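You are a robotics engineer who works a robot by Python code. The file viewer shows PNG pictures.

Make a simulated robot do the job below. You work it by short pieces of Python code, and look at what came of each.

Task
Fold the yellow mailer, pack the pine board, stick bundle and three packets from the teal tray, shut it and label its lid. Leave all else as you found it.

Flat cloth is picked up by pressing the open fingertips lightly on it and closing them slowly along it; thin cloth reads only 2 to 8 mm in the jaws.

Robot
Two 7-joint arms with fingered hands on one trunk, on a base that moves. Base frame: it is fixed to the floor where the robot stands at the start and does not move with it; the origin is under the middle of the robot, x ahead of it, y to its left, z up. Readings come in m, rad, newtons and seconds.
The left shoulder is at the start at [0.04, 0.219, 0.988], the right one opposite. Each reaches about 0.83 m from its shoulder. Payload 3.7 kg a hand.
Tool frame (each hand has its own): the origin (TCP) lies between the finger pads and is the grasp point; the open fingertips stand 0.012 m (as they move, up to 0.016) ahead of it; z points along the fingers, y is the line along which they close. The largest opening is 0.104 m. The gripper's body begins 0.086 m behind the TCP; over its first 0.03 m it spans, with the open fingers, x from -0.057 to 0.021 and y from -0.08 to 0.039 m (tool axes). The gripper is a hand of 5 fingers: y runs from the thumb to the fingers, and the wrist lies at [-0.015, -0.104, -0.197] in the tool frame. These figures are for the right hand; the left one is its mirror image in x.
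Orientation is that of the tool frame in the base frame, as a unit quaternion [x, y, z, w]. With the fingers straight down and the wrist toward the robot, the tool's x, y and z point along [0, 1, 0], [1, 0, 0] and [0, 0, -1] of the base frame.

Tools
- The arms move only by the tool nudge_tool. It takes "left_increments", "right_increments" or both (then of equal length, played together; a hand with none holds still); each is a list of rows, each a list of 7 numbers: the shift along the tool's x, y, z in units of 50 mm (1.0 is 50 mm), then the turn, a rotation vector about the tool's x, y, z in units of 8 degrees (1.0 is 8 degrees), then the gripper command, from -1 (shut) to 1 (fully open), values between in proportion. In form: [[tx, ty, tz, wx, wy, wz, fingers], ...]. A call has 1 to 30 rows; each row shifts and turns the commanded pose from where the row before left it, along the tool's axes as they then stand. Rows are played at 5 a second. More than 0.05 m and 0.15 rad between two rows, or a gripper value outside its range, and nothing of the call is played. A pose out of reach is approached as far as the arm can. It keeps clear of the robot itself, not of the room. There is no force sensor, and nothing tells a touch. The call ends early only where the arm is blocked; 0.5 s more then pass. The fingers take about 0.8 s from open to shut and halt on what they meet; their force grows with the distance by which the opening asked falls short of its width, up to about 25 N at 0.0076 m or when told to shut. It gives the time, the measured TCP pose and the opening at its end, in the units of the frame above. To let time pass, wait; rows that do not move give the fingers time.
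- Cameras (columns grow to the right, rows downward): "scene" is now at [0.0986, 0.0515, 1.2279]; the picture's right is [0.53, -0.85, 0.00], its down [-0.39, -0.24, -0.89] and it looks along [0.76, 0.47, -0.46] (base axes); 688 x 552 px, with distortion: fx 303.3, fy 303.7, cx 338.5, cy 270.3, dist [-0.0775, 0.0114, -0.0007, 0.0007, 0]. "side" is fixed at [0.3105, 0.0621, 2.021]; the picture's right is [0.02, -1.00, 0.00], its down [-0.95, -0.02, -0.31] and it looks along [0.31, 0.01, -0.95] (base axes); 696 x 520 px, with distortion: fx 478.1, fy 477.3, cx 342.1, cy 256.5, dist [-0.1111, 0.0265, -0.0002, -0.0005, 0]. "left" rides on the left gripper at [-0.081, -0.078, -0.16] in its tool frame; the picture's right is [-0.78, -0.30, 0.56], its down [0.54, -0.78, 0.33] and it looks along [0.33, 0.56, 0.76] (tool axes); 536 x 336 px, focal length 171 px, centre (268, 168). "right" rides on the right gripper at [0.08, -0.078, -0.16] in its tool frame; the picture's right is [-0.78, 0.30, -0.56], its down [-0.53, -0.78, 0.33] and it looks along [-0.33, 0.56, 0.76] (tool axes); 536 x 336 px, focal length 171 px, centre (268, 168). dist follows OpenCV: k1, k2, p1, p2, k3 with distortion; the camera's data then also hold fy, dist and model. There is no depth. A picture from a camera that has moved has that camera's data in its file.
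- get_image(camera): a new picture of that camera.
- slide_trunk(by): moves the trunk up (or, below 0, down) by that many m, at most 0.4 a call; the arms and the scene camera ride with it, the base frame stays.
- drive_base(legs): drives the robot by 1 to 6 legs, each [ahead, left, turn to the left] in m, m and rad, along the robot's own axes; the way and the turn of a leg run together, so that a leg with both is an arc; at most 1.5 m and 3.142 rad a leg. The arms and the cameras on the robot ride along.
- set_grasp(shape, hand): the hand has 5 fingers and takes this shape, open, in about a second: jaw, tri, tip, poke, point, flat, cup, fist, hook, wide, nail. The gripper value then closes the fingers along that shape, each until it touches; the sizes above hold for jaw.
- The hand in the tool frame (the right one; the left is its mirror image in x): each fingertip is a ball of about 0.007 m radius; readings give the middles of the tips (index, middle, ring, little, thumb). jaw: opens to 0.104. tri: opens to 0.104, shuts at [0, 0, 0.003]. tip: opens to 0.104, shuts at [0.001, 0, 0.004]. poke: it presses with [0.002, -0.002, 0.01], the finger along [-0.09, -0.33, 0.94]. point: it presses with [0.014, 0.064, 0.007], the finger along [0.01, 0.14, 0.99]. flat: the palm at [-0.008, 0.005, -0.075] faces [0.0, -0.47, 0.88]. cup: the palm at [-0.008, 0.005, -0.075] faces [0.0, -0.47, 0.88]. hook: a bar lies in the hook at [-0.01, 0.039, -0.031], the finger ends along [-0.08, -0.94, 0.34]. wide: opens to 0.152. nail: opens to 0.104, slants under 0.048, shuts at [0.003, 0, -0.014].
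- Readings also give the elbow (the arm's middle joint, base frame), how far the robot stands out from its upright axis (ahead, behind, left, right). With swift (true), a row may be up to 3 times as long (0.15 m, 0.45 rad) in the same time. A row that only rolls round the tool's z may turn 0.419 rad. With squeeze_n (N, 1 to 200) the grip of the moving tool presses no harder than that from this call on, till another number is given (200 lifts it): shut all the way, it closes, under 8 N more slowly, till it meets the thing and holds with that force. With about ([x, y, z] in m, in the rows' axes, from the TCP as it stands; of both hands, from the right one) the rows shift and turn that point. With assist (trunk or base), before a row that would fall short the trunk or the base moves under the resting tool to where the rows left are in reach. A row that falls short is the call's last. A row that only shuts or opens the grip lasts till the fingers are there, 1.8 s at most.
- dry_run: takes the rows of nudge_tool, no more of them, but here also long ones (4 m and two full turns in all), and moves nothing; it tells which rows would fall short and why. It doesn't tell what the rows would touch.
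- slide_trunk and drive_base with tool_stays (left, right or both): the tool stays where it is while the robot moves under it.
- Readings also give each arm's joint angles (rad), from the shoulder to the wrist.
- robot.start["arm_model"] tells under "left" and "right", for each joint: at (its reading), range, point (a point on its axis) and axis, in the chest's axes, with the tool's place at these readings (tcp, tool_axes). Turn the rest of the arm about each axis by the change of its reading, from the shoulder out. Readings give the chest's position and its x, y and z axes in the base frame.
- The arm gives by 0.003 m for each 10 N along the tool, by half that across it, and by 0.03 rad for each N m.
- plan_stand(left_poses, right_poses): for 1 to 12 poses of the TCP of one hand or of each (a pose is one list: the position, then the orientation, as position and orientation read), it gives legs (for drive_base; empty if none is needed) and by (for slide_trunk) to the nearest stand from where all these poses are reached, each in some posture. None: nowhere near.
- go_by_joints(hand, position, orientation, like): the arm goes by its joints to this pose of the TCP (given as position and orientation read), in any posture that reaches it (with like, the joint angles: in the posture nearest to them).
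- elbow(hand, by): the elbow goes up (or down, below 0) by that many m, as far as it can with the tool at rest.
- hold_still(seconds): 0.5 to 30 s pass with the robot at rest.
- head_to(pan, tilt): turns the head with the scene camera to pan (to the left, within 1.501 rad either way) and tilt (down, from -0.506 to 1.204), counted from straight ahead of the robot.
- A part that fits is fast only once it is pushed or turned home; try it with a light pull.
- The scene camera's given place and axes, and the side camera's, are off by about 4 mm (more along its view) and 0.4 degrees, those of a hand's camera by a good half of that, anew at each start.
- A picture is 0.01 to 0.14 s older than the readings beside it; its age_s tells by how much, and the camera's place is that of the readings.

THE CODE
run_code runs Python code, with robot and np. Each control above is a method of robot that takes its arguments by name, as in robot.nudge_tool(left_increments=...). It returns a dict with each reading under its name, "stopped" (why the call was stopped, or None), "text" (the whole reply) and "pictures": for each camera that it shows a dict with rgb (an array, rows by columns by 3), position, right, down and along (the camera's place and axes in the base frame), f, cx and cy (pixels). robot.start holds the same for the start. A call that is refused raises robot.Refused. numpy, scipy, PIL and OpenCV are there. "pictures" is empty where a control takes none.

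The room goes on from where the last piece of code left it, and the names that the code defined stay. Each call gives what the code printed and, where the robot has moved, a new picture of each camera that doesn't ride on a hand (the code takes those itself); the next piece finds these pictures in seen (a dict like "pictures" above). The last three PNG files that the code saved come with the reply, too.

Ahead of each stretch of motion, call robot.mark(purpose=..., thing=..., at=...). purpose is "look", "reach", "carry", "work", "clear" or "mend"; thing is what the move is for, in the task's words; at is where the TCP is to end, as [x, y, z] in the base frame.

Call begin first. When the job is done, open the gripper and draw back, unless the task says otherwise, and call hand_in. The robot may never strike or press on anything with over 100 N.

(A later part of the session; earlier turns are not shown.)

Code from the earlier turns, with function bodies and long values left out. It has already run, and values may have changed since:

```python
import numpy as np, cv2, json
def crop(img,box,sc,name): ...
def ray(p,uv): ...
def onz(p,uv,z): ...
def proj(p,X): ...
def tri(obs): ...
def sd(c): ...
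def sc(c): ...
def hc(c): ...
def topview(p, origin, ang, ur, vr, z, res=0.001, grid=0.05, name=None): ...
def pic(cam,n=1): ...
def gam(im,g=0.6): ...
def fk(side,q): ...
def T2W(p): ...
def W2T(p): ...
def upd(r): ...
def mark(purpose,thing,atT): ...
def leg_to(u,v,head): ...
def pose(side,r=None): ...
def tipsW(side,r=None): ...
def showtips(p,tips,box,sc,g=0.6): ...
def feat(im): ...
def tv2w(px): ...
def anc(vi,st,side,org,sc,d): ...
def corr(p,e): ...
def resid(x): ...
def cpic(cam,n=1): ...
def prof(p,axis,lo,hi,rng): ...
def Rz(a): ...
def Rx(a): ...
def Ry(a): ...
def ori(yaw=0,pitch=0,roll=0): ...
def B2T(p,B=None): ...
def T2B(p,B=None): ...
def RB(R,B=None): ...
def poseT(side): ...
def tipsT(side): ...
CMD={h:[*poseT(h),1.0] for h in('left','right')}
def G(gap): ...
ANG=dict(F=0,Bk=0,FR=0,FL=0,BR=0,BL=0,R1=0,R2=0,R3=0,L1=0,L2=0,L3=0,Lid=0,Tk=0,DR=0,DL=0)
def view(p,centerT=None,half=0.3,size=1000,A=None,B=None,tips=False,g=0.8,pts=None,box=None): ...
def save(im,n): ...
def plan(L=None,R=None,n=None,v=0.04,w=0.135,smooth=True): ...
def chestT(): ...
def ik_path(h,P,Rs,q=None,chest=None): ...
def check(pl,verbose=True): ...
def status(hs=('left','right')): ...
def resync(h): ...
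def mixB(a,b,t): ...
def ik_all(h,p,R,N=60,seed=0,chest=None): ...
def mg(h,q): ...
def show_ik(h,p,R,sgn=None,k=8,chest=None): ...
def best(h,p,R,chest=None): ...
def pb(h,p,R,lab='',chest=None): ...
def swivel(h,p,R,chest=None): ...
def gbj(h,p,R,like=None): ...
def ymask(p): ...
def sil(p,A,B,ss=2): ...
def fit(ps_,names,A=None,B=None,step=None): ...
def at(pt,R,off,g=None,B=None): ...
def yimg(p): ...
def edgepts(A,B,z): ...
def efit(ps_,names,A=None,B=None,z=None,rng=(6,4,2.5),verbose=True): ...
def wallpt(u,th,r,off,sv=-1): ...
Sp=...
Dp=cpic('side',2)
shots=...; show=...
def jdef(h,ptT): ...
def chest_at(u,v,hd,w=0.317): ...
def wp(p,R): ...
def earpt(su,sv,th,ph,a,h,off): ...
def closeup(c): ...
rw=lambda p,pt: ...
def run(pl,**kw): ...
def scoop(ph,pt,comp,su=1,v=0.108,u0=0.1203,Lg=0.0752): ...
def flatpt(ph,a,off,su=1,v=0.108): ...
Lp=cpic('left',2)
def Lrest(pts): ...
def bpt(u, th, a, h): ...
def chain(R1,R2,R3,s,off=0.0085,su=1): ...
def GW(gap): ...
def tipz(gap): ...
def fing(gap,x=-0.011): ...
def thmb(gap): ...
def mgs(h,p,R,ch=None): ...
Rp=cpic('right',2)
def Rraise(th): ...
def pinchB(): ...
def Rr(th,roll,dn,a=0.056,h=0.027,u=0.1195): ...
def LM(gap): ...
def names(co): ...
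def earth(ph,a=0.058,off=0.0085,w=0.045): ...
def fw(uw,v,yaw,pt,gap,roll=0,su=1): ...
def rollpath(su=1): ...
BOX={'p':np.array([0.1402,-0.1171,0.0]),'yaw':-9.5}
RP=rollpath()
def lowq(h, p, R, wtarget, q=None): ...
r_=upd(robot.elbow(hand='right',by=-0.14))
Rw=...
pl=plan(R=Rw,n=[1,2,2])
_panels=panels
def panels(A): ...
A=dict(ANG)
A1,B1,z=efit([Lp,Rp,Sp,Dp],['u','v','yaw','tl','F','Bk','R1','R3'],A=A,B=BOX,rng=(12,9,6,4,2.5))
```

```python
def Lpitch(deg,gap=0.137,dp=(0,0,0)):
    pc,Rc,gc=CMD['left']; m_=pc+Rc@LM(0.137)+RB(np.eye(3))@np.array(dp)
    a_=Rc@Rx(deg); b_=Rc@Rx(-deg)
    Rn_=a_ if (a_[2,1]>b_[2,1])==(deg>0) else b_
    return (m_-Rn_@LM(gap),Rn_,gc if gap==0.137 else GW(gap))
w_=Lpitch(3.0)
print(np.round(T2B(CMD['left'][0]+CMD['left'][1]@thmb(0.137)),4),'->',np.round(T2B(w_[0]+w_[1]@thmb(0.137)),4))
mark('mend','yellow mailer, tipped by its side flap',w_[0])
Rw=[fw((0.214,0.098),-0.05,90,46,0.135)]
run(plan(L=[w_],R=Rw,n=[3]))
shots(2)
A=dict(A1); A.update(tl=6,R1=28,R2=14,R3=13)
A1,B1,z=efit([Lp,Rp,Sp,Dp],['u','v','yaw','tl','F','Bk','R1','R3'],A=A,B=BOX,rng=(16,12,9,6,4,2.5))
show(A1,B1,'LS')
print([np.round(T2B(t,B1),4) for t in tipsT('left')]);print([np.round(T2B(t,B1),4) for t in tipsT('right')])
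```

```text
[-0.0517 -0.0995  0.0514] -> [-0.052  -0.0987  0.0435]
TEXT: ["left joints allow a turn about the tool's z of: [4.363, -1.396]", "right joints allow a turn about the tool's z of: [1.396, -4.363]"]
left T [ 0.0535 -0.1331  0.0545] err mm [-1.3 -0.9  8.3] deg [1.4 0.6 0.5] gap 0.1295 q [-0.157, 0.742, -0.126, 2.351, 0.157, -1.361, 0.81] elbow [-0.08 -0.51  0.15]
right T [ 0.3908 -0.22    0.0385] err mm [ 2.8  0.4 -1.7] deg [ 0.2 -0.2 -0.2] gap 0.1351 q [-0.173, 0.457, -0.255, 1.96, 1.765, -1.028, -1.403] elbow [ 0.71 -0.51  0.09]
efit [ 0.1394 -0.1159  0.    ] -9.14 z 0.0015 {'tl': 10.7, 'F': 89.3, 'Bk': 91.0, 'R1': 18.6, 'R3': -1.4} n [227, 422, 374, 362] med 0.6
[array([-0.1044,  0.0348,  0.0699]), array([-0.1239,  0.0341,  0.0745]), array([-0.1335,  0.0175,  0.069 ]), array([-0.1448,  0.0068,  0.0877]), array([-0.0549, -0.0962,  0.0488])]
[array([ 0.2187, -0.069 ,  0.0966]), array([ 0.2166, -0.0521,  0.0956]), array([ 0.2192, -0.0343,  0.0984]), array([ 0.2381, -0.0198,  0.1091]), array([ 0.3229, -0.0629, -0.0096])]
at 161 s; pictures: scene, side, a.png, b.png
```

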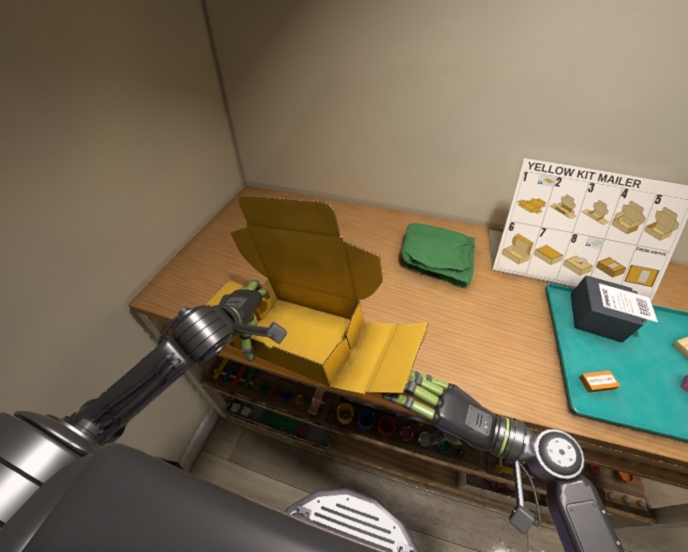

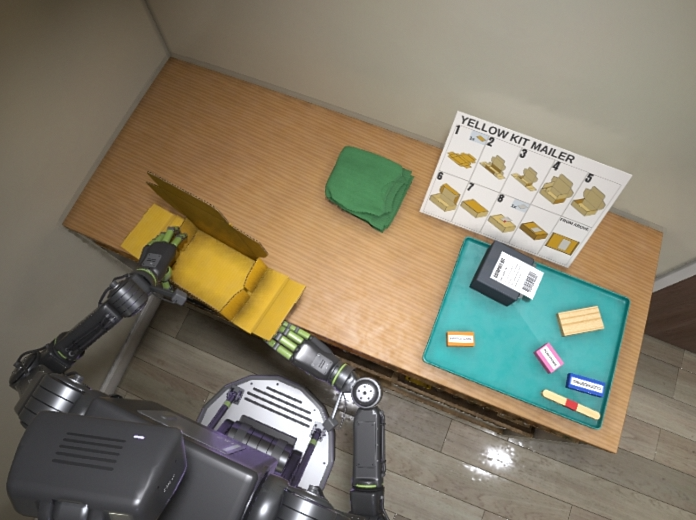

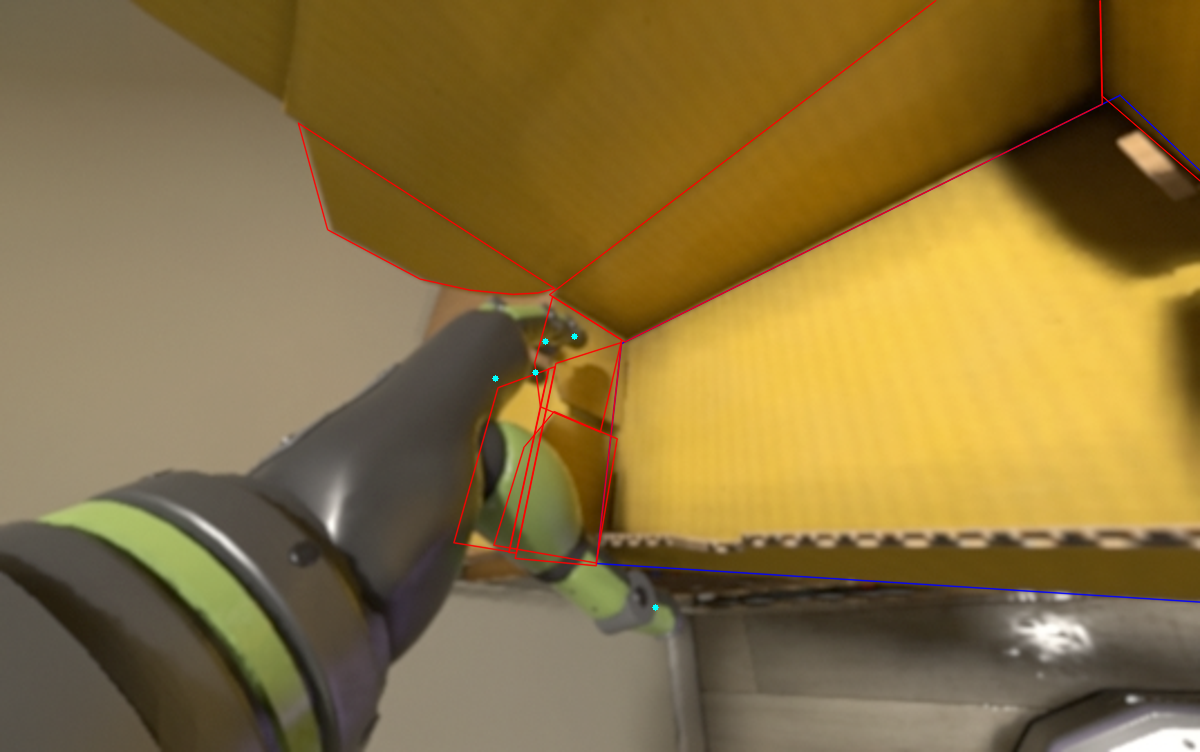

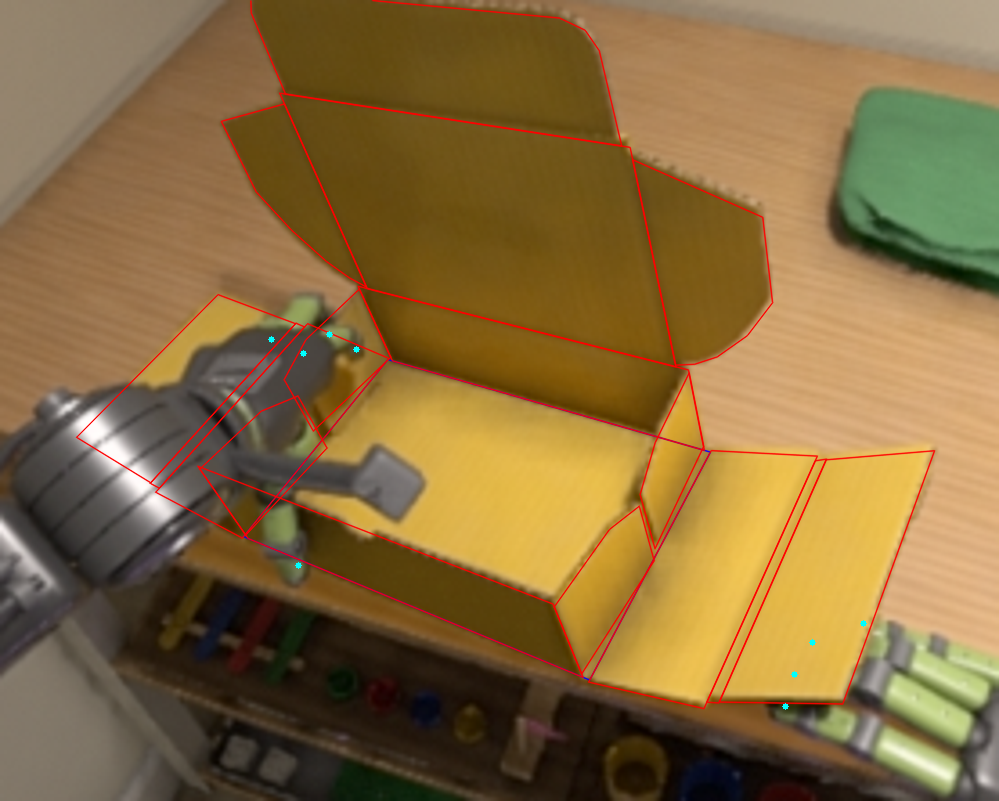

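```python
from scipy.optimize import minimize as _min
def geo(xx):
    t_,r1,r2,r3=np.radians(xx)
    h1=np.array([-0.1243,0.0015])+0.2486*np.array([np.cos(t_),np.sin(t_)])
    a1=t_+r1;a2=a1+r2;a3=a2+r3
    h2=h1+0.0722*np.array([np.cos(a1),np.sin(a1)]); h3=h2+0.008*np.array([np.cos(a2),np.sin(a2)])
    return h1,h2,h3,a1,a3
def cre(th,tp):
    e=th-tp; d=54
    return 0.125*th*th+0.75*np.where(abs(e)<d,0.5*e*e,d*abs(e)-0.5*d*d)
def simroll(path,mu,Mw,hL,kL,x0=(0,0,0,0),steps=8,verbose=False):
    xx=np.array(x0,float); tp=np.zeros(3); N=0; log=[]
    def cont(xx,c):
        h1,h2,h3,a1,a3=geo(xx); d=c-h3
        s=d@np.array([np.cos(a3),np.sin(a3)]); n=d@np.array([np.sin(a3),-np.cos(a3)])
        return s,0.0085-n,a3
    KC=4e8
    cprev=np.array(path[0]); s0,_,a30=cont(xx,cprev)
    for a_,b_ in zip(path[:-1],path[1:]):
        for k_ in range(1,steps+1):
            c=np.array(a_)+(np.array(b_)-np.array(a_))*k_/steps
            xp=xx.copy()
            for it in range(3):
                def E(z):
                    h1,h2,h3,a1,a3=geo(z); s,pen,_=cont(z,c); t_=np.radians(z[0])
                    e=cre(z[1:],tp).sum()+0.5*(1+kL)*z[0]**2+Mw*57.3*(np.sin(t_)+0.5*np.cos(t_))+hL*np.sqrt((z[0]-xp[0])**2+1e-3)
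                    e+=Mw*57.3*0.5*(h2[1]+0.5*(h3[1]+0.035*np.sin(a3)-h2[1]))
                    e+=0.5*KC*max(pen,0)**2+mu*N*np.sqrt((s-s0-0.0085*(a3-a30))**2+1e-9)
                    return e
                rr=_min(E,xx,method='Nelder-Mead',bounds=[(0,40),(-5,90),(-10,120),(-10,120)],options=dict(xatol=2e-3,fatol=1e-3,maxiter=1500,initial_simplex=np.vstack([xx]+[np.clip(xx+np.eye(4)[i]*(0.6 if xx[i]<85 else -0.6),[0,-5,-10,-10],[40,90,120,120]) for i in range(4)])))
                xx=rr.x; s,pen,a3=cont(xx,c); N=0.5*N+0.5*KC*max(pen,0) if it else KC*max(pen,0)
            s0,a30=s,a3; tp=np.clip(tp,xx[1:]-54,xx[1:]+54)
        log.append(np.r_[xx,s0*1000])
    return np.array(log)
done=[(0.258,-0.008),(0.2575,0.019),(0.242,0.069),(0.206,0.106),(0.2166,0.0956)]
import time; t0_=time.time()
for mu,Mw,hL,kL in [(1.0,20,5,0),(0.7,20,8,0.5),(0.5,25,10,1),(1.0,15,10,1)]:
    lg=simroll(done,mu,Mw,hL,kL); print(mu,Mw,hL,kL); print(np.round(lg,0))
print(time.time()-t0_)
```

```text
1.0 20 5 0
[[ 0.  8.  4.  3. 54.]
 [ 6. 13.  5.  4. 45.]
 [16. 11.  1. -0. 18.]
 [14.  8.  3.  3. 24.]]
0.7 20 8 0.5
[[ 0.  8.  4.  3. 54.]
 [ 5. 15.  6.  5. 46.]
 [14. 15.  2.  1. 18.]
 [14.  9.  3.  3. 24.]]
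0.5 25 10 1
[[ 0.  8.  4.  3. 54.]
 [ 3. 19.  9.  7. 49.]
 [13. 20.  4.  3. 20.]
 [13. 11.  4.  3. 25.]]
1.0 15 10 1
[[ 0.  8.  4.  3. 53.]
 [ 4. 16.  7.  5. 47.]
 [14. 18.  2.  0. 19.]
 [14.  9.  4.  3. 24.]]
19.272995233535767
at 161 s; pictures: none, as the robot has not moved
```

```python
def simroll2(path,mu,Mw,hL,kL,x0,steps=5):
    return simroll(path,mu,Mw,hL,kL,x0=x0,steps=steps)
PA=[(0.2166,0.0956),(0.243,0.115),(0.228,0.128),(0.208,0.135),(0.185,0.135),(0.16,0.128),(0.135,0.12),(0.105,0.112)]
PB_=[(0.2166,0.0956),(0.24,0.118),(0.225,0.138),(0.205,0.15),(0.183,0.15),(0.16,0.135),(0.135,0.122),(0.105,0.112)]
t0_=time.time()
for P_ in (PA,PB_):
    for mu,Mw,hL,kL in [(1.0,22,6,0.7),(0.7,25,8,1),(0.45,30,8,1.3)]:
        lg=simroll2(P_,mu,Mw,hL,kL,(11,18,6,5)); print(mu,Mw,hL,kL,' | '.join(str(np.round(l_).astype(int).tolist()) for l_ in lg))
    print()
print(time.time()-t0_)
```

```text
1.0 22 6 0.7 [12, 13, 7, 6, 58] | [8, 24, 14, 12, 61] | [5, 32, 21, 18, 64] | [3, 40, 27, 24, 66] | [0, 45, 34, 31, 69] | [0, 45, 45, 41, 72] | [0, 54, 50, 46, 75]
0.7 25 8 1 [11, 14, 7, 7, 59] | [8, 24, 14, 12, 61] | [5, 32, 20, 18, 64] | [2, 40, 27, 24, 66] | [0, 45, 34, 31, 69] | [0, 45, 45, 41, 72] | [0, 54, 50, 46, 75]
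0.45 30 8 1.3 [10, 16, 8, 7, 61] | [8, 25, 14, 13, 63] | [5, 33, 20, 18, 65] | [2, 40, 26, 24, 67] | [0, 44, 35, 32, 70] | [0, 44, 45, 42, 73] | [0, 53, 51, 47, 76]

1.0 22 6 0.7 [12, 14, 7, 6, 57] | [11, 23, 12, 11, 59] | [9, 31, 19, 17, 62] | [6, 39, 25, 23, 64] | [1, 47, 32, 28, 67] | [0, 48, 43, 39, 70] | [0, 55, 50, 46, 73]
0.7 25 8 1 [11, 15, 8, 7, 58] | [10, 24, 13, 11, 60] | [9, 31, 19, 17, 63] | [6, 39, 25, 23, 65] | [1, 47, 32, 29, 68] | [0, 47, 43, 40, 71] | [0, 54, 50, 46, 74]
0.45 30 8 1.3 [11, 16, 8, 7, 59] | [10, 24, 13, 11, 61] | [8, 32, 19, 17, 63] | [6, 39, 25, 22, 66] | [1, 48, 31, 28, 68] | [0, 46, 43, 40, 71] | [0, 54, 50, 46, 74]

23.261665105819702
at 161 s; pictures: none, as the robot has not moved
```

```python
def simroll(path,mu,Mw,hL,kL,x0=(0,0,0,0),steps=5):
    xx=np.array(x0,float); tp=np.zeros(3); N=0; log=[]
    def cont(xx,c):
        h1,h2,h3,a1,a3=geo(xx); d=c-h3
        return d@np.array([np.cos(a3),np.sin(a3)]),0.0085-d@np.array([np.sin(a3),-np.cos(a3)]),a3
    KC=4e8; s0,_,a30=cont(xx,np.array(path[0]))
    for a_,b_ in zip(path[:-1],path[1:]):
        for k_ in range(1,steps+1):
            c=np.array(a_)+(np.array(b_)-np.array(a_))*k_/steps; xp=xx.copy()
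            for it in range(3):
                def E(z):
                    h1,h2,h3,a1,a3=geo(z); s,pen,_=cont(z,c); t_=np.radians(z[0])
                    e=cre(z[1:],tp).sum()+0.5*(1+kL)*z[0]**2+Mw*57.3*(np.sin(t_)+0.5*np.cos(t_))+hL*np.sqrt((z[0]-xp[0])**2+1e-3)
                    e+=Mw*57.3*0.5*(h2[1]+0.5*(h3[1]+0.035*np.sin(a3)-h2[1]))
                    return e+0.5*KC*max(pen,0)**2+mu*N*np.sqrt((s-s0+0.007*(a3-a30))**2+1e-9)
                rr=_min(E,xx,method='Nelder-Mead',bounds=[(0,40),(-5,90),(-10,120),(-10,120)],options=dict(xatol=2e-3,fatol=1e-3,maxiter=1500,initial_simplex=np.vstack([xx]+[np.clip(xx+np.eye(4)[i]*(0.6 if xx[i]<85 else -0.6),[0,-5,-10,-10],[40,90,120,120]) for i in range(4)])))
                xx=rr.x; s,pen,a3=cont(xx,c); N=0.5*N+0.5*KC*max(pen,0) if it else KC*max(pen,0)
            s0,a30=s,a3; tp=np.clip(tp,xx[1:]-54,xx[1:]+54)
        log.append(np.r_[xx,s0*1000])
    return np.array(log)
PA=[(0.2166,0.0956),(0.243,0.115),(0.228,0.128),(0.208,0.135),(0.185,0.135),(0.16,0.128),(0.135,0.12),(0.105,0.112),(0.085,0.098)]
PB_=[(0.2166,0.0956),(0.242,0.118),(0.225,0.138),(0.205,0.148),(0.183,0.148),(0.16,0.135),(0.135,0.126),(0.105,0.116),(0.082,0.098)]
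for P_ in (PA,PB_):
    for mu,Mw,hL,kL in [(1.0,18,6,0.3),(0.7,25,8,1),(0.4,30,8,1.3)]:
        lg=simroll(P_,mu,Mw,hL,kL,(11,18,6,5)); print(mu,Mw,hL,kL,' | '.join(str(np.round(l_).astype(int).tolist()) for l_ in lg))
    print()
```

```text
1.0 18 6 0.3 [13, 11, 5, 4, 57] | [12, 19, 11, 10, 53] | [9, 29, 18, 16, 50] | [6, 39, 24, 21, 48] | [3, 52, 29, 25, 46] | [0, 68, 28, 24, 44] | [0, 81, 33, 28, 41] | [0, 89, 41, 35, 39]
0.7 25 8 1 [11, 14, 7, 6, 59] | [10, 21, 12, 11, 57] | [8, 30, 18, 16, 54] | [5, 40, 24, 21, 52] | [2, 52, 29, 25, 50] | [0, 65, 31, 27, 48] | [0, 77, 37, 32, 45] | [0, 86, 43, 37, 43]
0.4 30 8 1.3 [10, 16, 8, 7, 60] | [9, 23, 13, 11, 58] | [7, 31, 18, 16, 56] | [5, 41, 24, 21, 53] | [2, 52, 29, 25, 51] | [0, 64, 32, 28, 49] | [0, 76, 38, 33, 47] | [0, 85, 44, 38, 44]

1.0 18 6 0.3 [13, 11, 5, 5, 57] | [13, 20, 11, 9, 54] | [11, 28, 17, 15, 52] | [9, 38, 23, 20, 50] | [4, 50, 28, 25, 47] | [1, 66, 29, 24, 46] | [0, 82, 30, 26, 44] | [0, 90, 41, 35, 40]
0.7 25 8 1 [11, 15, 7, 6, 59] | [11, 22, 11, 10, 57] | [10, 30, 17, 15, 55] | [8, 39, 23, 20, 53] | [4, 50, 28, 25, 51] | [1, 66, 29, 25, 49] | [0, 79, 33, 28, 47] | [0, 87, 43, 37, 43]
0.4 30 8 1.3 [11, 16, 8, 7, 60] | [11, 24, 12, 10, 59] | [10, 30, 17, 15, 56] | [7, 39, 23, 20, 54] | [3, 51, 28, 25, 52] | [1, 66, 29, 25, 51] | [0, 77, 34, 30, 48] | [0, 86, 43, 38, 45]
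at 161 s; pictures: none, as the robot has not moved
```

```python
BOX={'p':np.array([0.1396,-0.1161,0.0]),'yaw':-9.15}
mark('work','right side wall of the yellow mailer',B2T([0.22,-0.05,0.09]))
Rw=[fw((0.240,0.115),-0.051,90,48,0.135),fw((0.225,0.128),-0.051,90,48,0.135),fw((0.205,0.135),-0.05,90,47,0.135),fw((0.183,0.135),-0.049,90,46,0.125)]
run(plan(R=Rw,n=[2,1,1,1]))
shots(2)
A=dict(A1); A.update(tl=5,R1=40,R2=23,R3=21)
A1,B1,z=efit([Lp,Rp,Sp,Dp],['u','v','yaw','tl','F','Bk','R1','R3'],A=A,B=BOX,rng=(16,12,9,6,4,2.5))
show(A1,B1,'LRS')
print([np.round(T2B(t,B1),4) for t in tipsT('left')]);print([np.round(T2B(t,B1),4) for t in tipsT('right')])
```

```text
TEXT: ["right joints allow a turn about the tool's z of: [1.222, -4.538]"]
right T [ 0.3566 -0.2119  0.0818] err mm [ 0.1 -0.1 -1.4] deg [ 0.4  0.2 -0. ] gap 0.1262 q [-0.079, 0.436, -0.335, 2.059, 1.648, -0.972, -1.199] elbow [ 0.7  -0.49  0.09]
efit [ 0.1395 -0.1158  0.    ] -9.31 z 0.0015 {'tl': 10.3, 'F': 89.4, 'Bk': 91.5, 'R1': 35.9, 'R3': 6.0} n [222, 307, 378, 445] med 0.53
[array([-0.1048,  0.0344,  0.0694]), array([-0.1243,  0.0337,  0.074 ]), array([-0.1339,  0.0171,  0.0685]), array([-0.1452,  0.0063,  0.0872]), array([-0.0549, -0.0964,  0.0483])]
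[array([ 0.1871, -0.0663,  0.1276]), array([ 0.1858, -0.0488,  0.1325]), array([ 0.186 , -0.0336,  0.1364]), array([ 0.2028, -0.0183,  0.1445]), array([ 0.2664, -0.0595,  0.0416])]
at 163 s; pictures: scene, side, a.png, b.png, c.png
```

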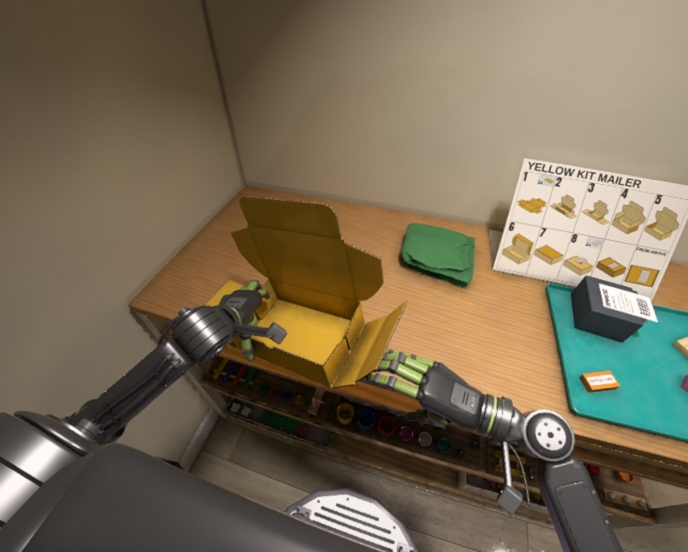

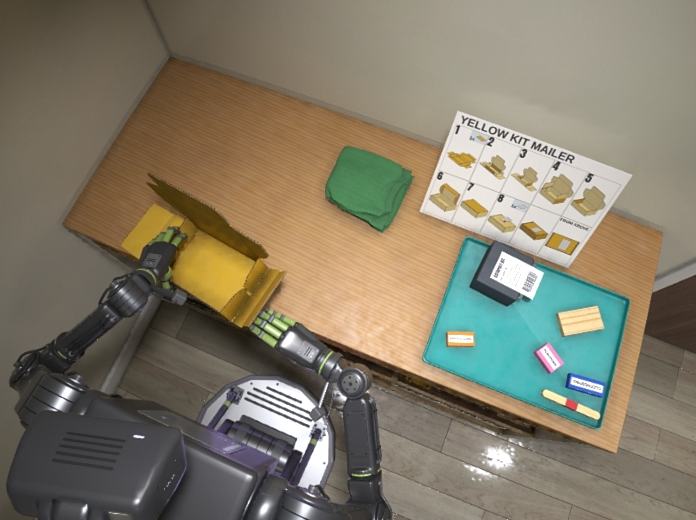

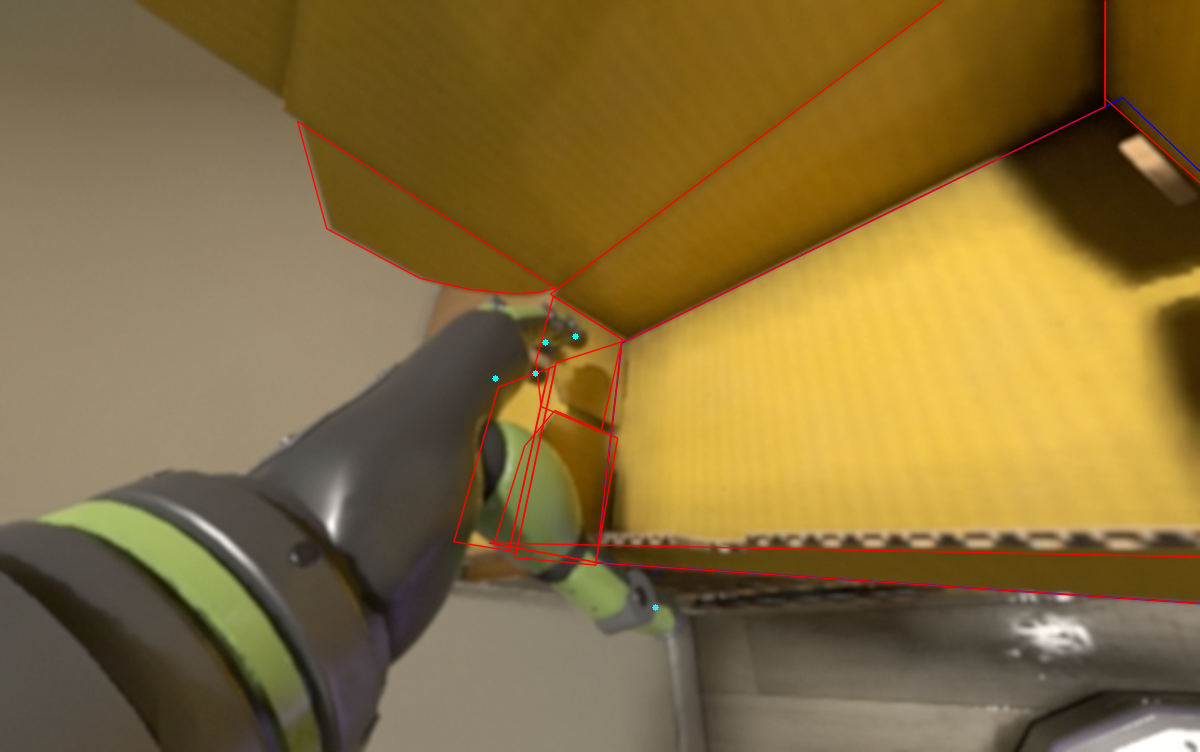

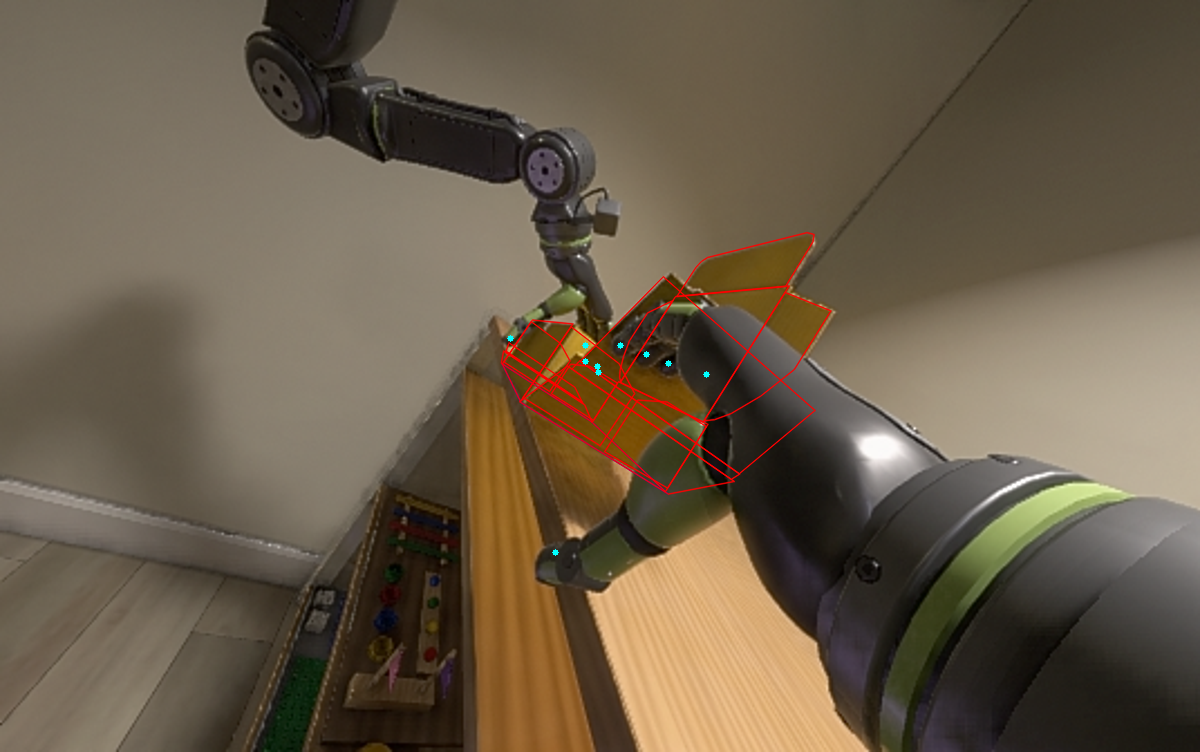

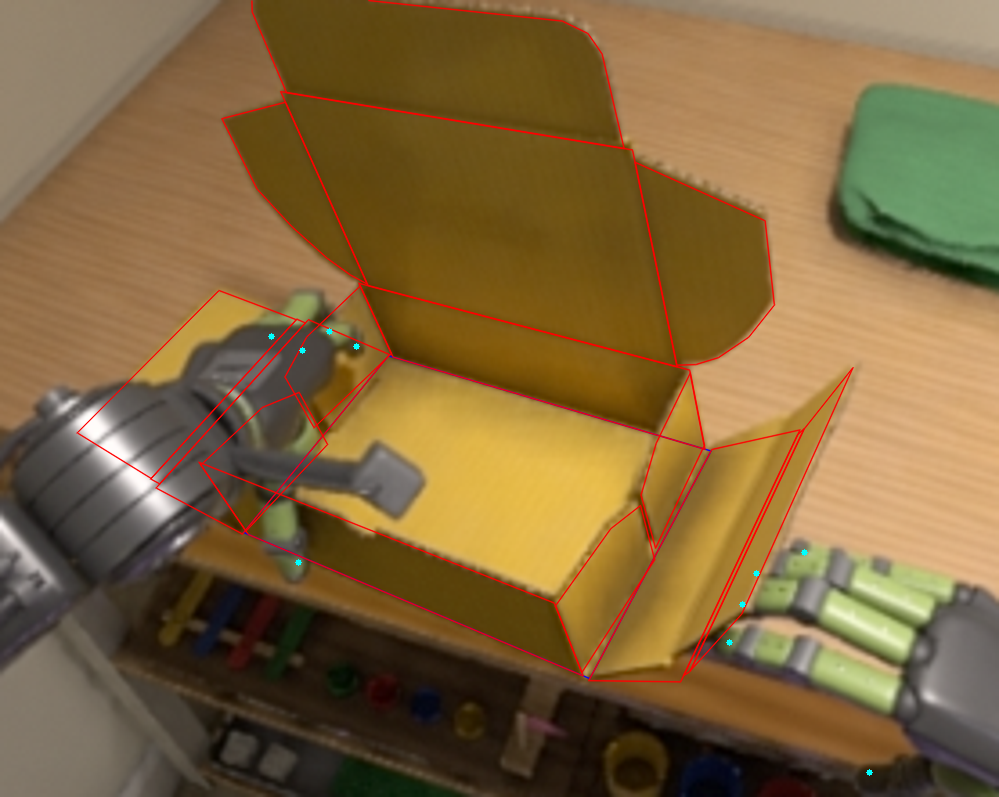

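```python
A=dict(A1); A.update(R1=45,R2=11,R3=10)
A2,B2,z=efit([Lp,Rp,Sp,Dp],['tl','R1','R3'],A=A,B=B1,rng=(6,4,2.5))
save(view(Sp,B2T([0.16,-0.0,0.11],B2),half=0.13,A=A2,B=B2,tips=True),'a.png')
save(view(Rp,B2T([0.16,-0.05,0.11],B2),half=0.1,A=A2,B=B2,tips=True),'b.png')
PD=[(0.2166,0.0956),(0.243,0.113),(0.228,0.126),(0.208,0.133),(0.186,0.1325)]
for mu,Mw,hL,kL in [(0.4,20,40,0),(0.7,20,60,0),(1.0,20,80,0),(0.25,20,30,0),(0.1,20,30,0)]:
    lg=simroll(PD,mu,Mw,hL,kL,(10.7,18,6,5)); print(mu,Mw,hL,kL,' | '.join(str(np.round(l_).astype(int).tolist()) for l_ in lg))
```

```text
efit [ 0.1395 -0.1158  0.    ] -9.31 z 0.0015 {'tl': 10.3, 'R1': 36.5, 'R3': 17.9} n [218, 305, 378, 447] med 0.55
0.4 20 40 0 [11, 15, 7, 6, 59] | [11, 20, 10, 9, 53] | [11, 27, 13, 11, 42] | [11, 38, 14, 11, 26]
0.7 20 60 0 [11, 15, 7, 6, 59] | [11, 20, 11, 10, 53] | [11, 27, 15, 13, 43] | [11, 36, 17, 14, 27]
1.0 20 80 0 [11, 15, 7, 6, 59] | [11, 19, 12, 10, 53] | [11, 25, 17, 15, 43] | [9, 33, 26, 23, 36]
0.25 20 30 0 [11, 14, 7, 6, 58] | [11, 20, 10, 9, 53] | [11, 28, 13, 11, 41] | [19, 20, 4, 2, 9]
0.1 20 30 0 [11, 14, 7, 6, 59] | [11, 20, 10, 9, 53] | [13, 25, 10, 8, 37] | [19, 19, 4, 2, 9]
at 163 s; pictures: a.png, b.png
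```

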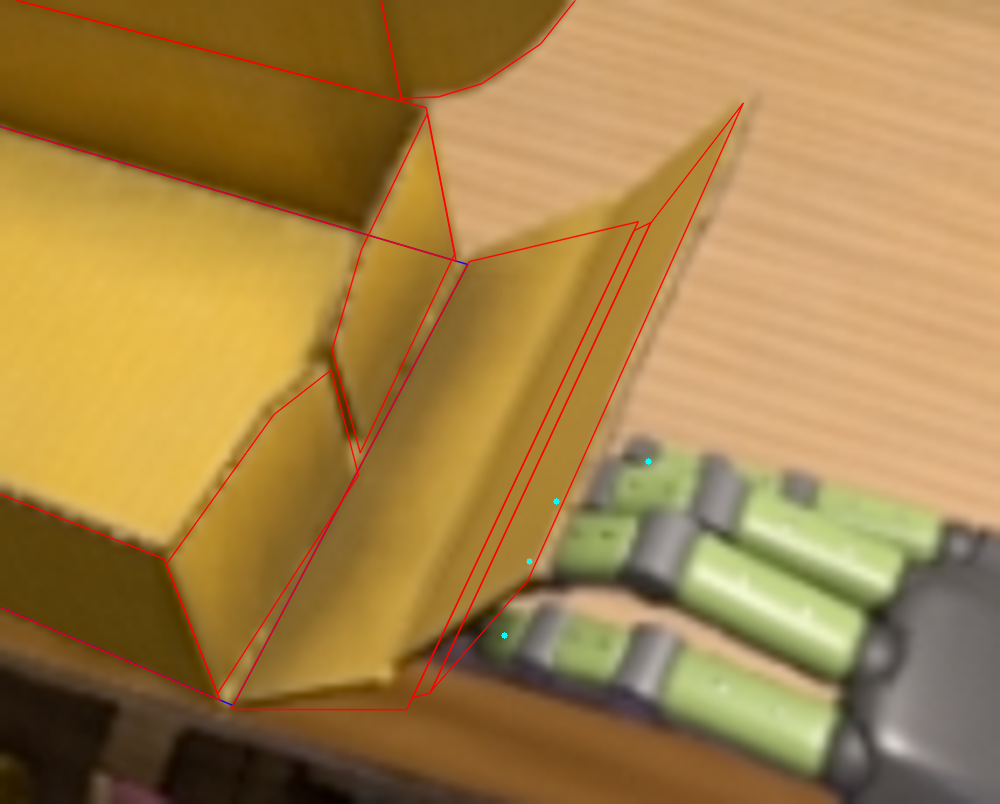

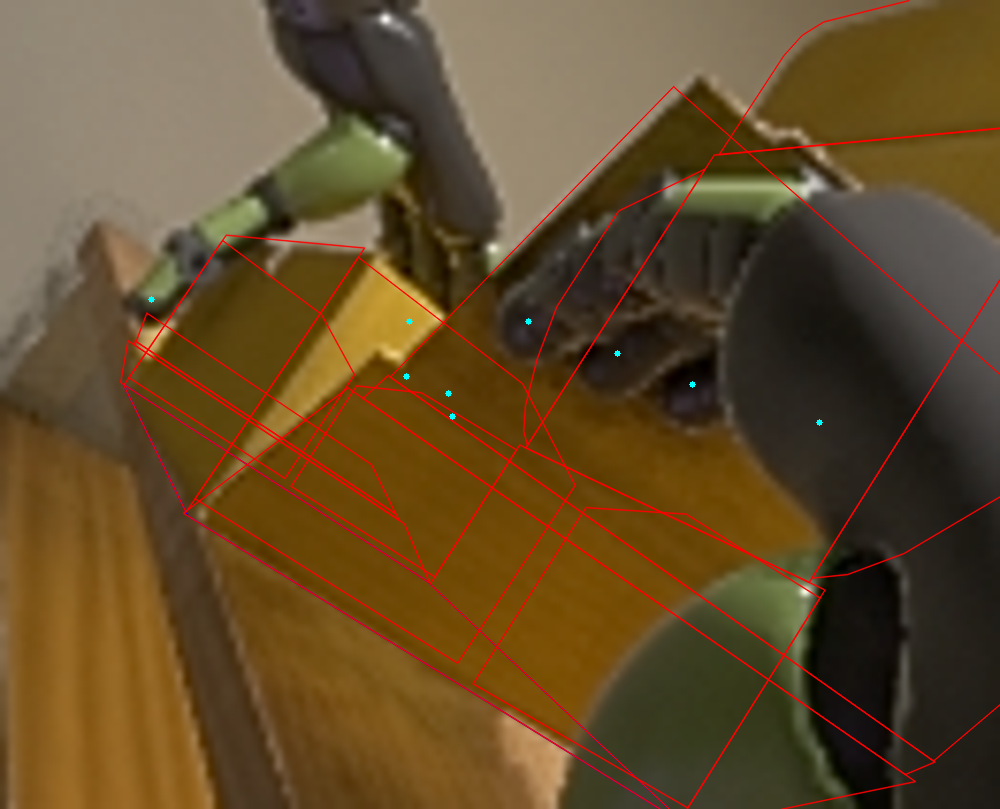

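```python
A=dict(A2); A.update(R1=46,R2=5,R3=5)
save(view(Sp,B2T([0.16,-0.0,0.11],B2),half=0.13,A=A,B=B2,tips=True),'a.png')
save(view(Rp,B2T([0.16,-0.05,0.11],B2),half=0.1,A=A,B=B2,tips=True),'b.png')
save(view(Dp,B2T([0.16,-0.0,0.11],B2),half=0.13,A=A,B=B2,tips=True),'c.png')
print(geo([10.3,46,5,5]))
```

```text
(array([0.12029382, 0.04595023]), array([0.16035359, 0.10601732]), array([0.16419538, 0.11303449]), np.float64(0.9826203688728076), np.float64(1.1571532940722404))
at 163 s; pictures: a.png, b.png, c.png
```

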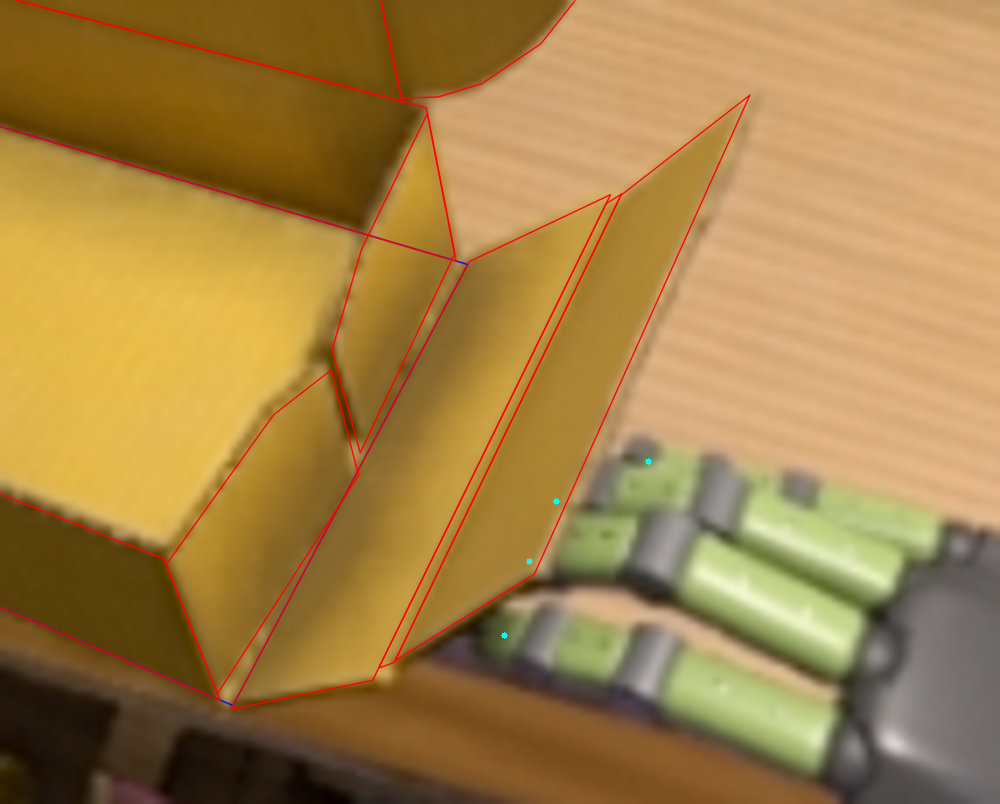

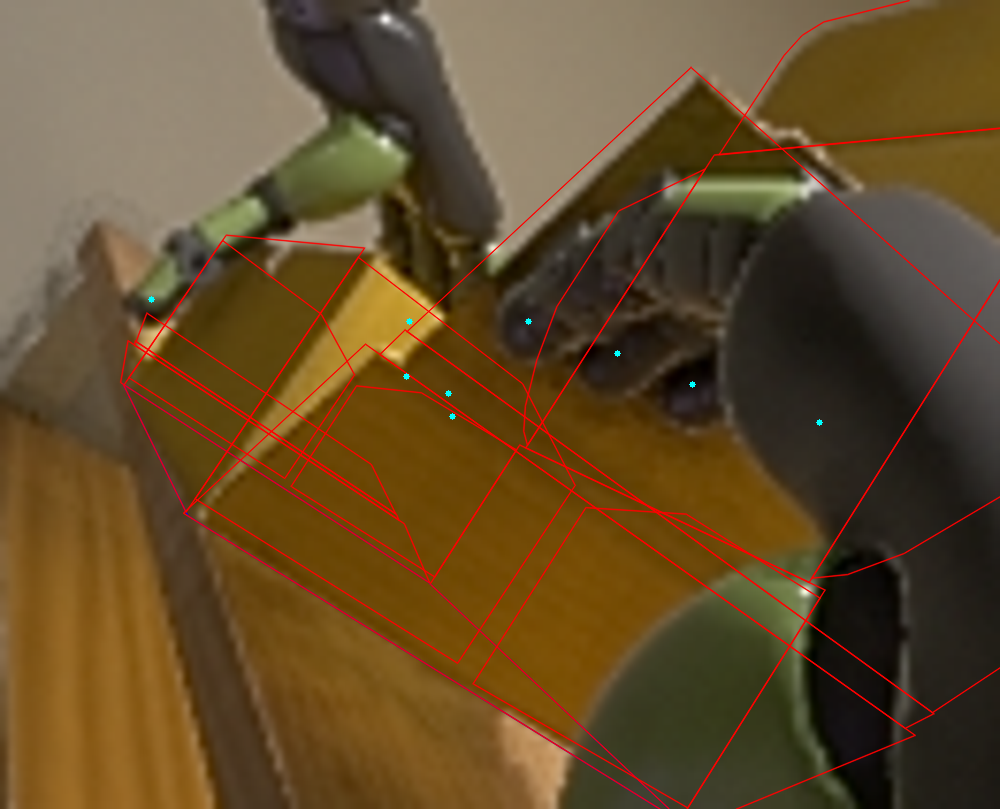

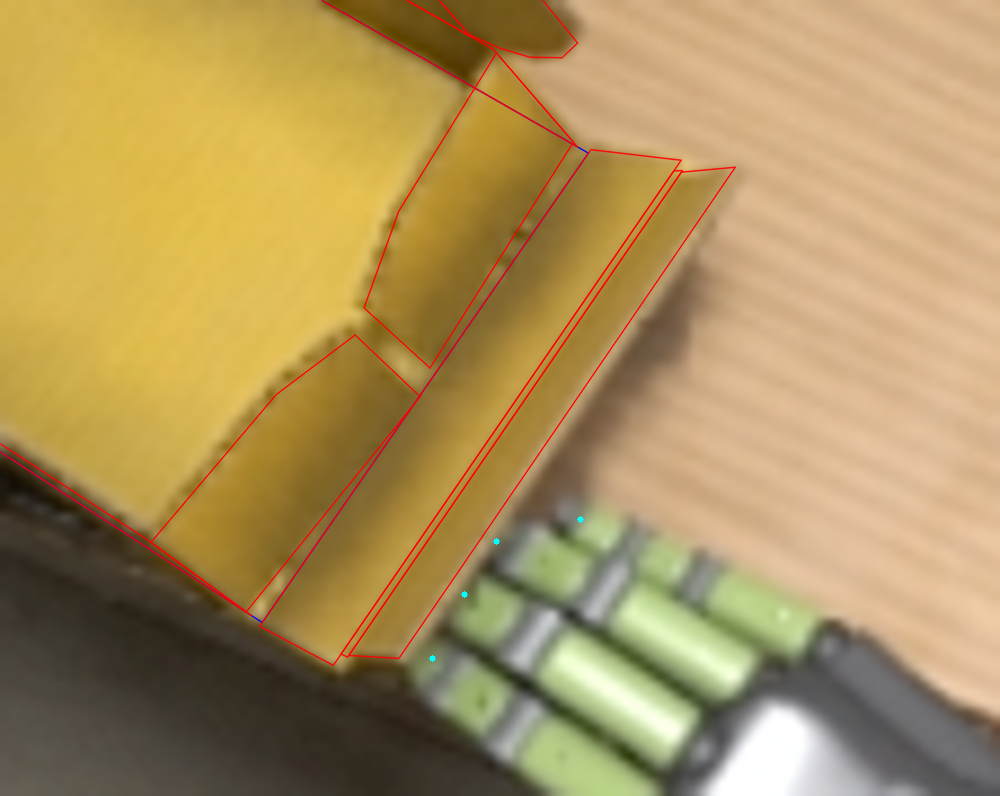

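```python
def simroll(path,mu,Mw,hL,kL,x0=(0,0,0,0),steps=5,f=6):
    xx=np.array(x0,float); tp=np.zeros(3); N=0; log=[]
    def cont(xx,c):
        h1,h2,h3,a1,a3=geo(xx); d=c-h3
        return d@np.array([np.cos(a3),np.sin(a3)]),0.0085-d@np.array([np.sin(a3),-np.cos(a3)]),a3
    KC=4e8; s0,_,a30=cont(xx,np.array(path[0]))
    for a_,b_ in zip(path[:-1],path[1:]):
        for k_ in range(1,steps+1):
            c=np.array(a_)+(np.array(b_)-np.array(a_))*k_/steps; xp=xx.copy()
            for it in range(3):
                def E(z):
                    h1,h2,h3,a1,a3=geo(z); s,pen,_=cont(z,c); t_=np.radians(z[0])
                    e=cre(z[1:],tp).sum()+f*np.sqrt((z[1:]-xp[1:])**2+1e-2).sum()+0.5*(1+kL)*z[0]**2+Mw*57.3*(np.sin(t_)+0.5*np.cos(t_))+hL*np.sqrt((z[0]-xp[0])**2+1e-3)
                    e+=Mw*57.3*0.5*(h2[1]+0.5*(h3[1]+0.035*np.sin(a3)-h2[1]))
                    return e+0.5*KC*max(pen,0)**2+mu*N*np.sqrt((s-s0+0.007*(a3-a30))**2+1e-9)
                rr=_min(E,xx,method='Nelder-Mead',bounds=[(0,40),(-5,90),(-10,120),(-10,120)],options=dict(xatol=2e-3,fatol=1e-3,maxiter=1500,initial_simplex=np.vstack([xx]+[np.clip(xx+np.eye(4)[i]*(0.6 if xx[i]<85 else -0.6),[0,-5,-10,-10],[40,90,120,120]) for i in range(4)])))
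                xx=rr.x; s,pen,a3=cont(xx,c); N=0.5*N+0.5*KC*max(pen,0) if it else KC*max(pen,0)
            s0,a30=s,a3; tp=np.clip(tp,xx[1:]-54,xx[1:]+54)
        log.append(np.r_[xx,s0*1000])
    return np.array(log)
PC=[(0.186,0.1325),(0.195,0.161),(0.172,0.172),(0.148,0.171),(0.124,0.16),(0.103,0.141),(0.088,0.118),(0.079,0.094)]
for mu,Mw,hL,kL in [(0.4,20,50,0),(0.7,20,70,0),(1.0,20,120,0),(0.6,20,200,0)]:
    lg=simroll(PC,mu,Mw,hL,kL,(10.3,44,7,5)); print(mu,Mw,hL,kL,' | '.join(str(np.round(l_).astype(int).tolist()) for l_ in lg))
```

```text
0.4 20 50 0 [16, 32, 7, 5, 41] | [16, 40, 14, 11, 37] | [16, 52, 18, 13, 26] | [13, 70, 18, 13, 21] | [9, 88, 19, 14, 19] | [2, 90, 31, 24, 39] | [0, 89, 45, 38, 43]
0.7 20 70 0 [15, 35, 7, 5, 44] | [15, 41, 15, 12, 41] | [14, 47, 27, 22, 37] | [11, 63, 29, 23, 35] | [7, 79, 29, 24, 34] | [4, 90, 36, 26, 32] | [0, 90, 45, 36, 41]
1.0 20 120 0 [11, 42, 10, 7, 56] | [11, 47, 16, 13, 55] | [11, 49, 27, 23, 52] | [11, 51, 39, 34, 49] | [8, 65, 42, 37, 47] | [4, 79, 42, 37, 45] | [0, 88, 45, 39, 44]
0.6 20 200 0 [10, 42, 10, 8, 57] | [10, 46, 17, 14, 58] | [10, 48, 27, 23, 55] | [10, 50, 39, 34, 52] | [10, 55, 52, 45, 49] | [7, 70, 54, 47, 47] | [3, 82, 54, 47, 46]
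at 163 s; pictures: none, as the robot has not moved
```

```python
PC=[(0.186,0.1325),(0.207,0.124),(0.234,0.134),(0.215,0.150),(0.193,0.161),(0.170,0.166),(0.147,0.164),(0.124,0.156),(0.104,0.140),(0.089,0.118),(0.079,0.094)]
for mu,Mw,hL,kL in [(0.4,20,50,0),(0.7,20,70,0),(1.0,20,120,0),(0.6,20,200,0)]:
    lg=simroll(PC,mu,Mw,hL,kL,(10.3,44,7,5),steps=4); print(mu,Mw,hL,kL,' | '.join(str(np.round(l_).astype(int).tolist()) for l_ in lg))
```

```text
0.4 20 50 0 [12, 28, 7, 5, 33] | [12, 22, 7, 5, 61] | [12, 28, 12, 10, 57] | [12, 34, 17, 14, 53] | [12, 41, 22, 19, 48] | [11, 49, 29, 24, 45] | [9, 62, 30, 26, 43] | [6, 76, 31, 26, 42] | [2, 89, 31, 26, 41] | [0, 89, 45, 38, 42]
0.7 20 70 0 [11, 29, 7, 5, 33] | [11, 22, 7, 5, 61] | [11, 27, 13, 11, 58] | [11, 33, 19, 16, 55] | [11, 38, 26, 23, 52] | [11, 45, 32, 28, 50] | [9, 57, 35, 30, 48] | [6, 71, 35, 30, 47] | [2, 84, 35, 31, 46] | [0, 85, 47, 40, 47]
1.0 20 120 0 [10, 31, 7, 5, 35] | [10, 24, 7, 5, 63] | [11, 29, 13, 11, 61] | [11, 34, 19, 17, 59] | [10, 39, 26, 23, 56] | [10, 43, 34, 30, 54] | [10, 49, 42, 37, 51] | [8, 62, 44, 38, 50] | [4, 76, 44, 38, 49] | [0, 85, 47, 40, 47]
0.6 20 200 0 [10, 31, 7, 5, 35] | [10, 25, 7, 5, 63] | [10, 30, 13, 11, 61] | [10, 35, 19, 16, 59] | [10, 39, 26, 22, 56] | [10, 43, 34, 30, 54] | [10, 48, 42, 37, 51] | [10, 55, 52, 45, 48] | [7, 69, 54, 47, 47] | [3, 82, 54, 47, 46]
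at 163 s; pictures: none, as the robot has not moved
```

```python
Rw=[fw((0.207,0.126),-0.047,90,46,0.125),fw((0.231,0.136),-0.028,90,46,0.125),fw((0.212,0.152),-0.028,90,46,0.125),fw((0.190,0.163),-0.028,90,46,0.125),fw((0.168,0.168),-0.028,90,46,0.125)]
run(plan(R=Rw,n=[1,2,1,1,1]))
shots(2)
A=dict(A2); A.update(tl=10.5,R1=44,R2=32,R3=28)
A1,B1,z=efit([Lp,Rp,Sp,Dp],['u','v','yaw','tl','F','Bk','R1','R3'],A=A,B=BOX,rng=(9,6,4,2.5))
show(A1,B1,'LRS')
print([np.round(T2B(t,B1),4) for t in tipsT('left')]);print([np.round(T2B(t,B1),4) for t in tipsT('right')])
```

```text
TEXT: ["right joints allow a turn about the tool's z of: [1.396, -4.712]"]
right T [ 0.3451 -0.1878  0.1142] err mm [ 0.1  0.9 -2. ] deg [ 0.4  0.2 -0. ] gap 0.1252 q [0.049, 0.431, -0.374, 2.073, 1.599, -0.963, -1.049] elbow [ 0.7  -0.45  0.09]
efit [ 0.1406 -0.1142  0.    ] -9.09 z 0.0015 {'tl': 7.3, 'F': 87.6, 'Bk': 91.6, 'R1': 60.9, 'R3': -5.1} n [236, 319, 382, 414] med 0.62
[array([-0.1039,  0.0327,  0.0714]), array([-0.125 ,  0.0331,  0.0747]), array([-0.1329,  0.0155,  0.0694]), array([-0.1432,  0.0021,  0.0859]), array([-0.0546, -0.0991,  0.0484])]
[array([ 0.1675, -0.0465,  0.1665]), array([ 0.1673, -0.0299,  0.1675]), array([ 0.1697, -0.0136,  0.1691]), array([0.1868, 0.0012, 0.1769]), array([ 0.2648, -0.0397,  0.0668])]
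at 165 s; pictures: scene, side, a.png, b.png, c.png
```

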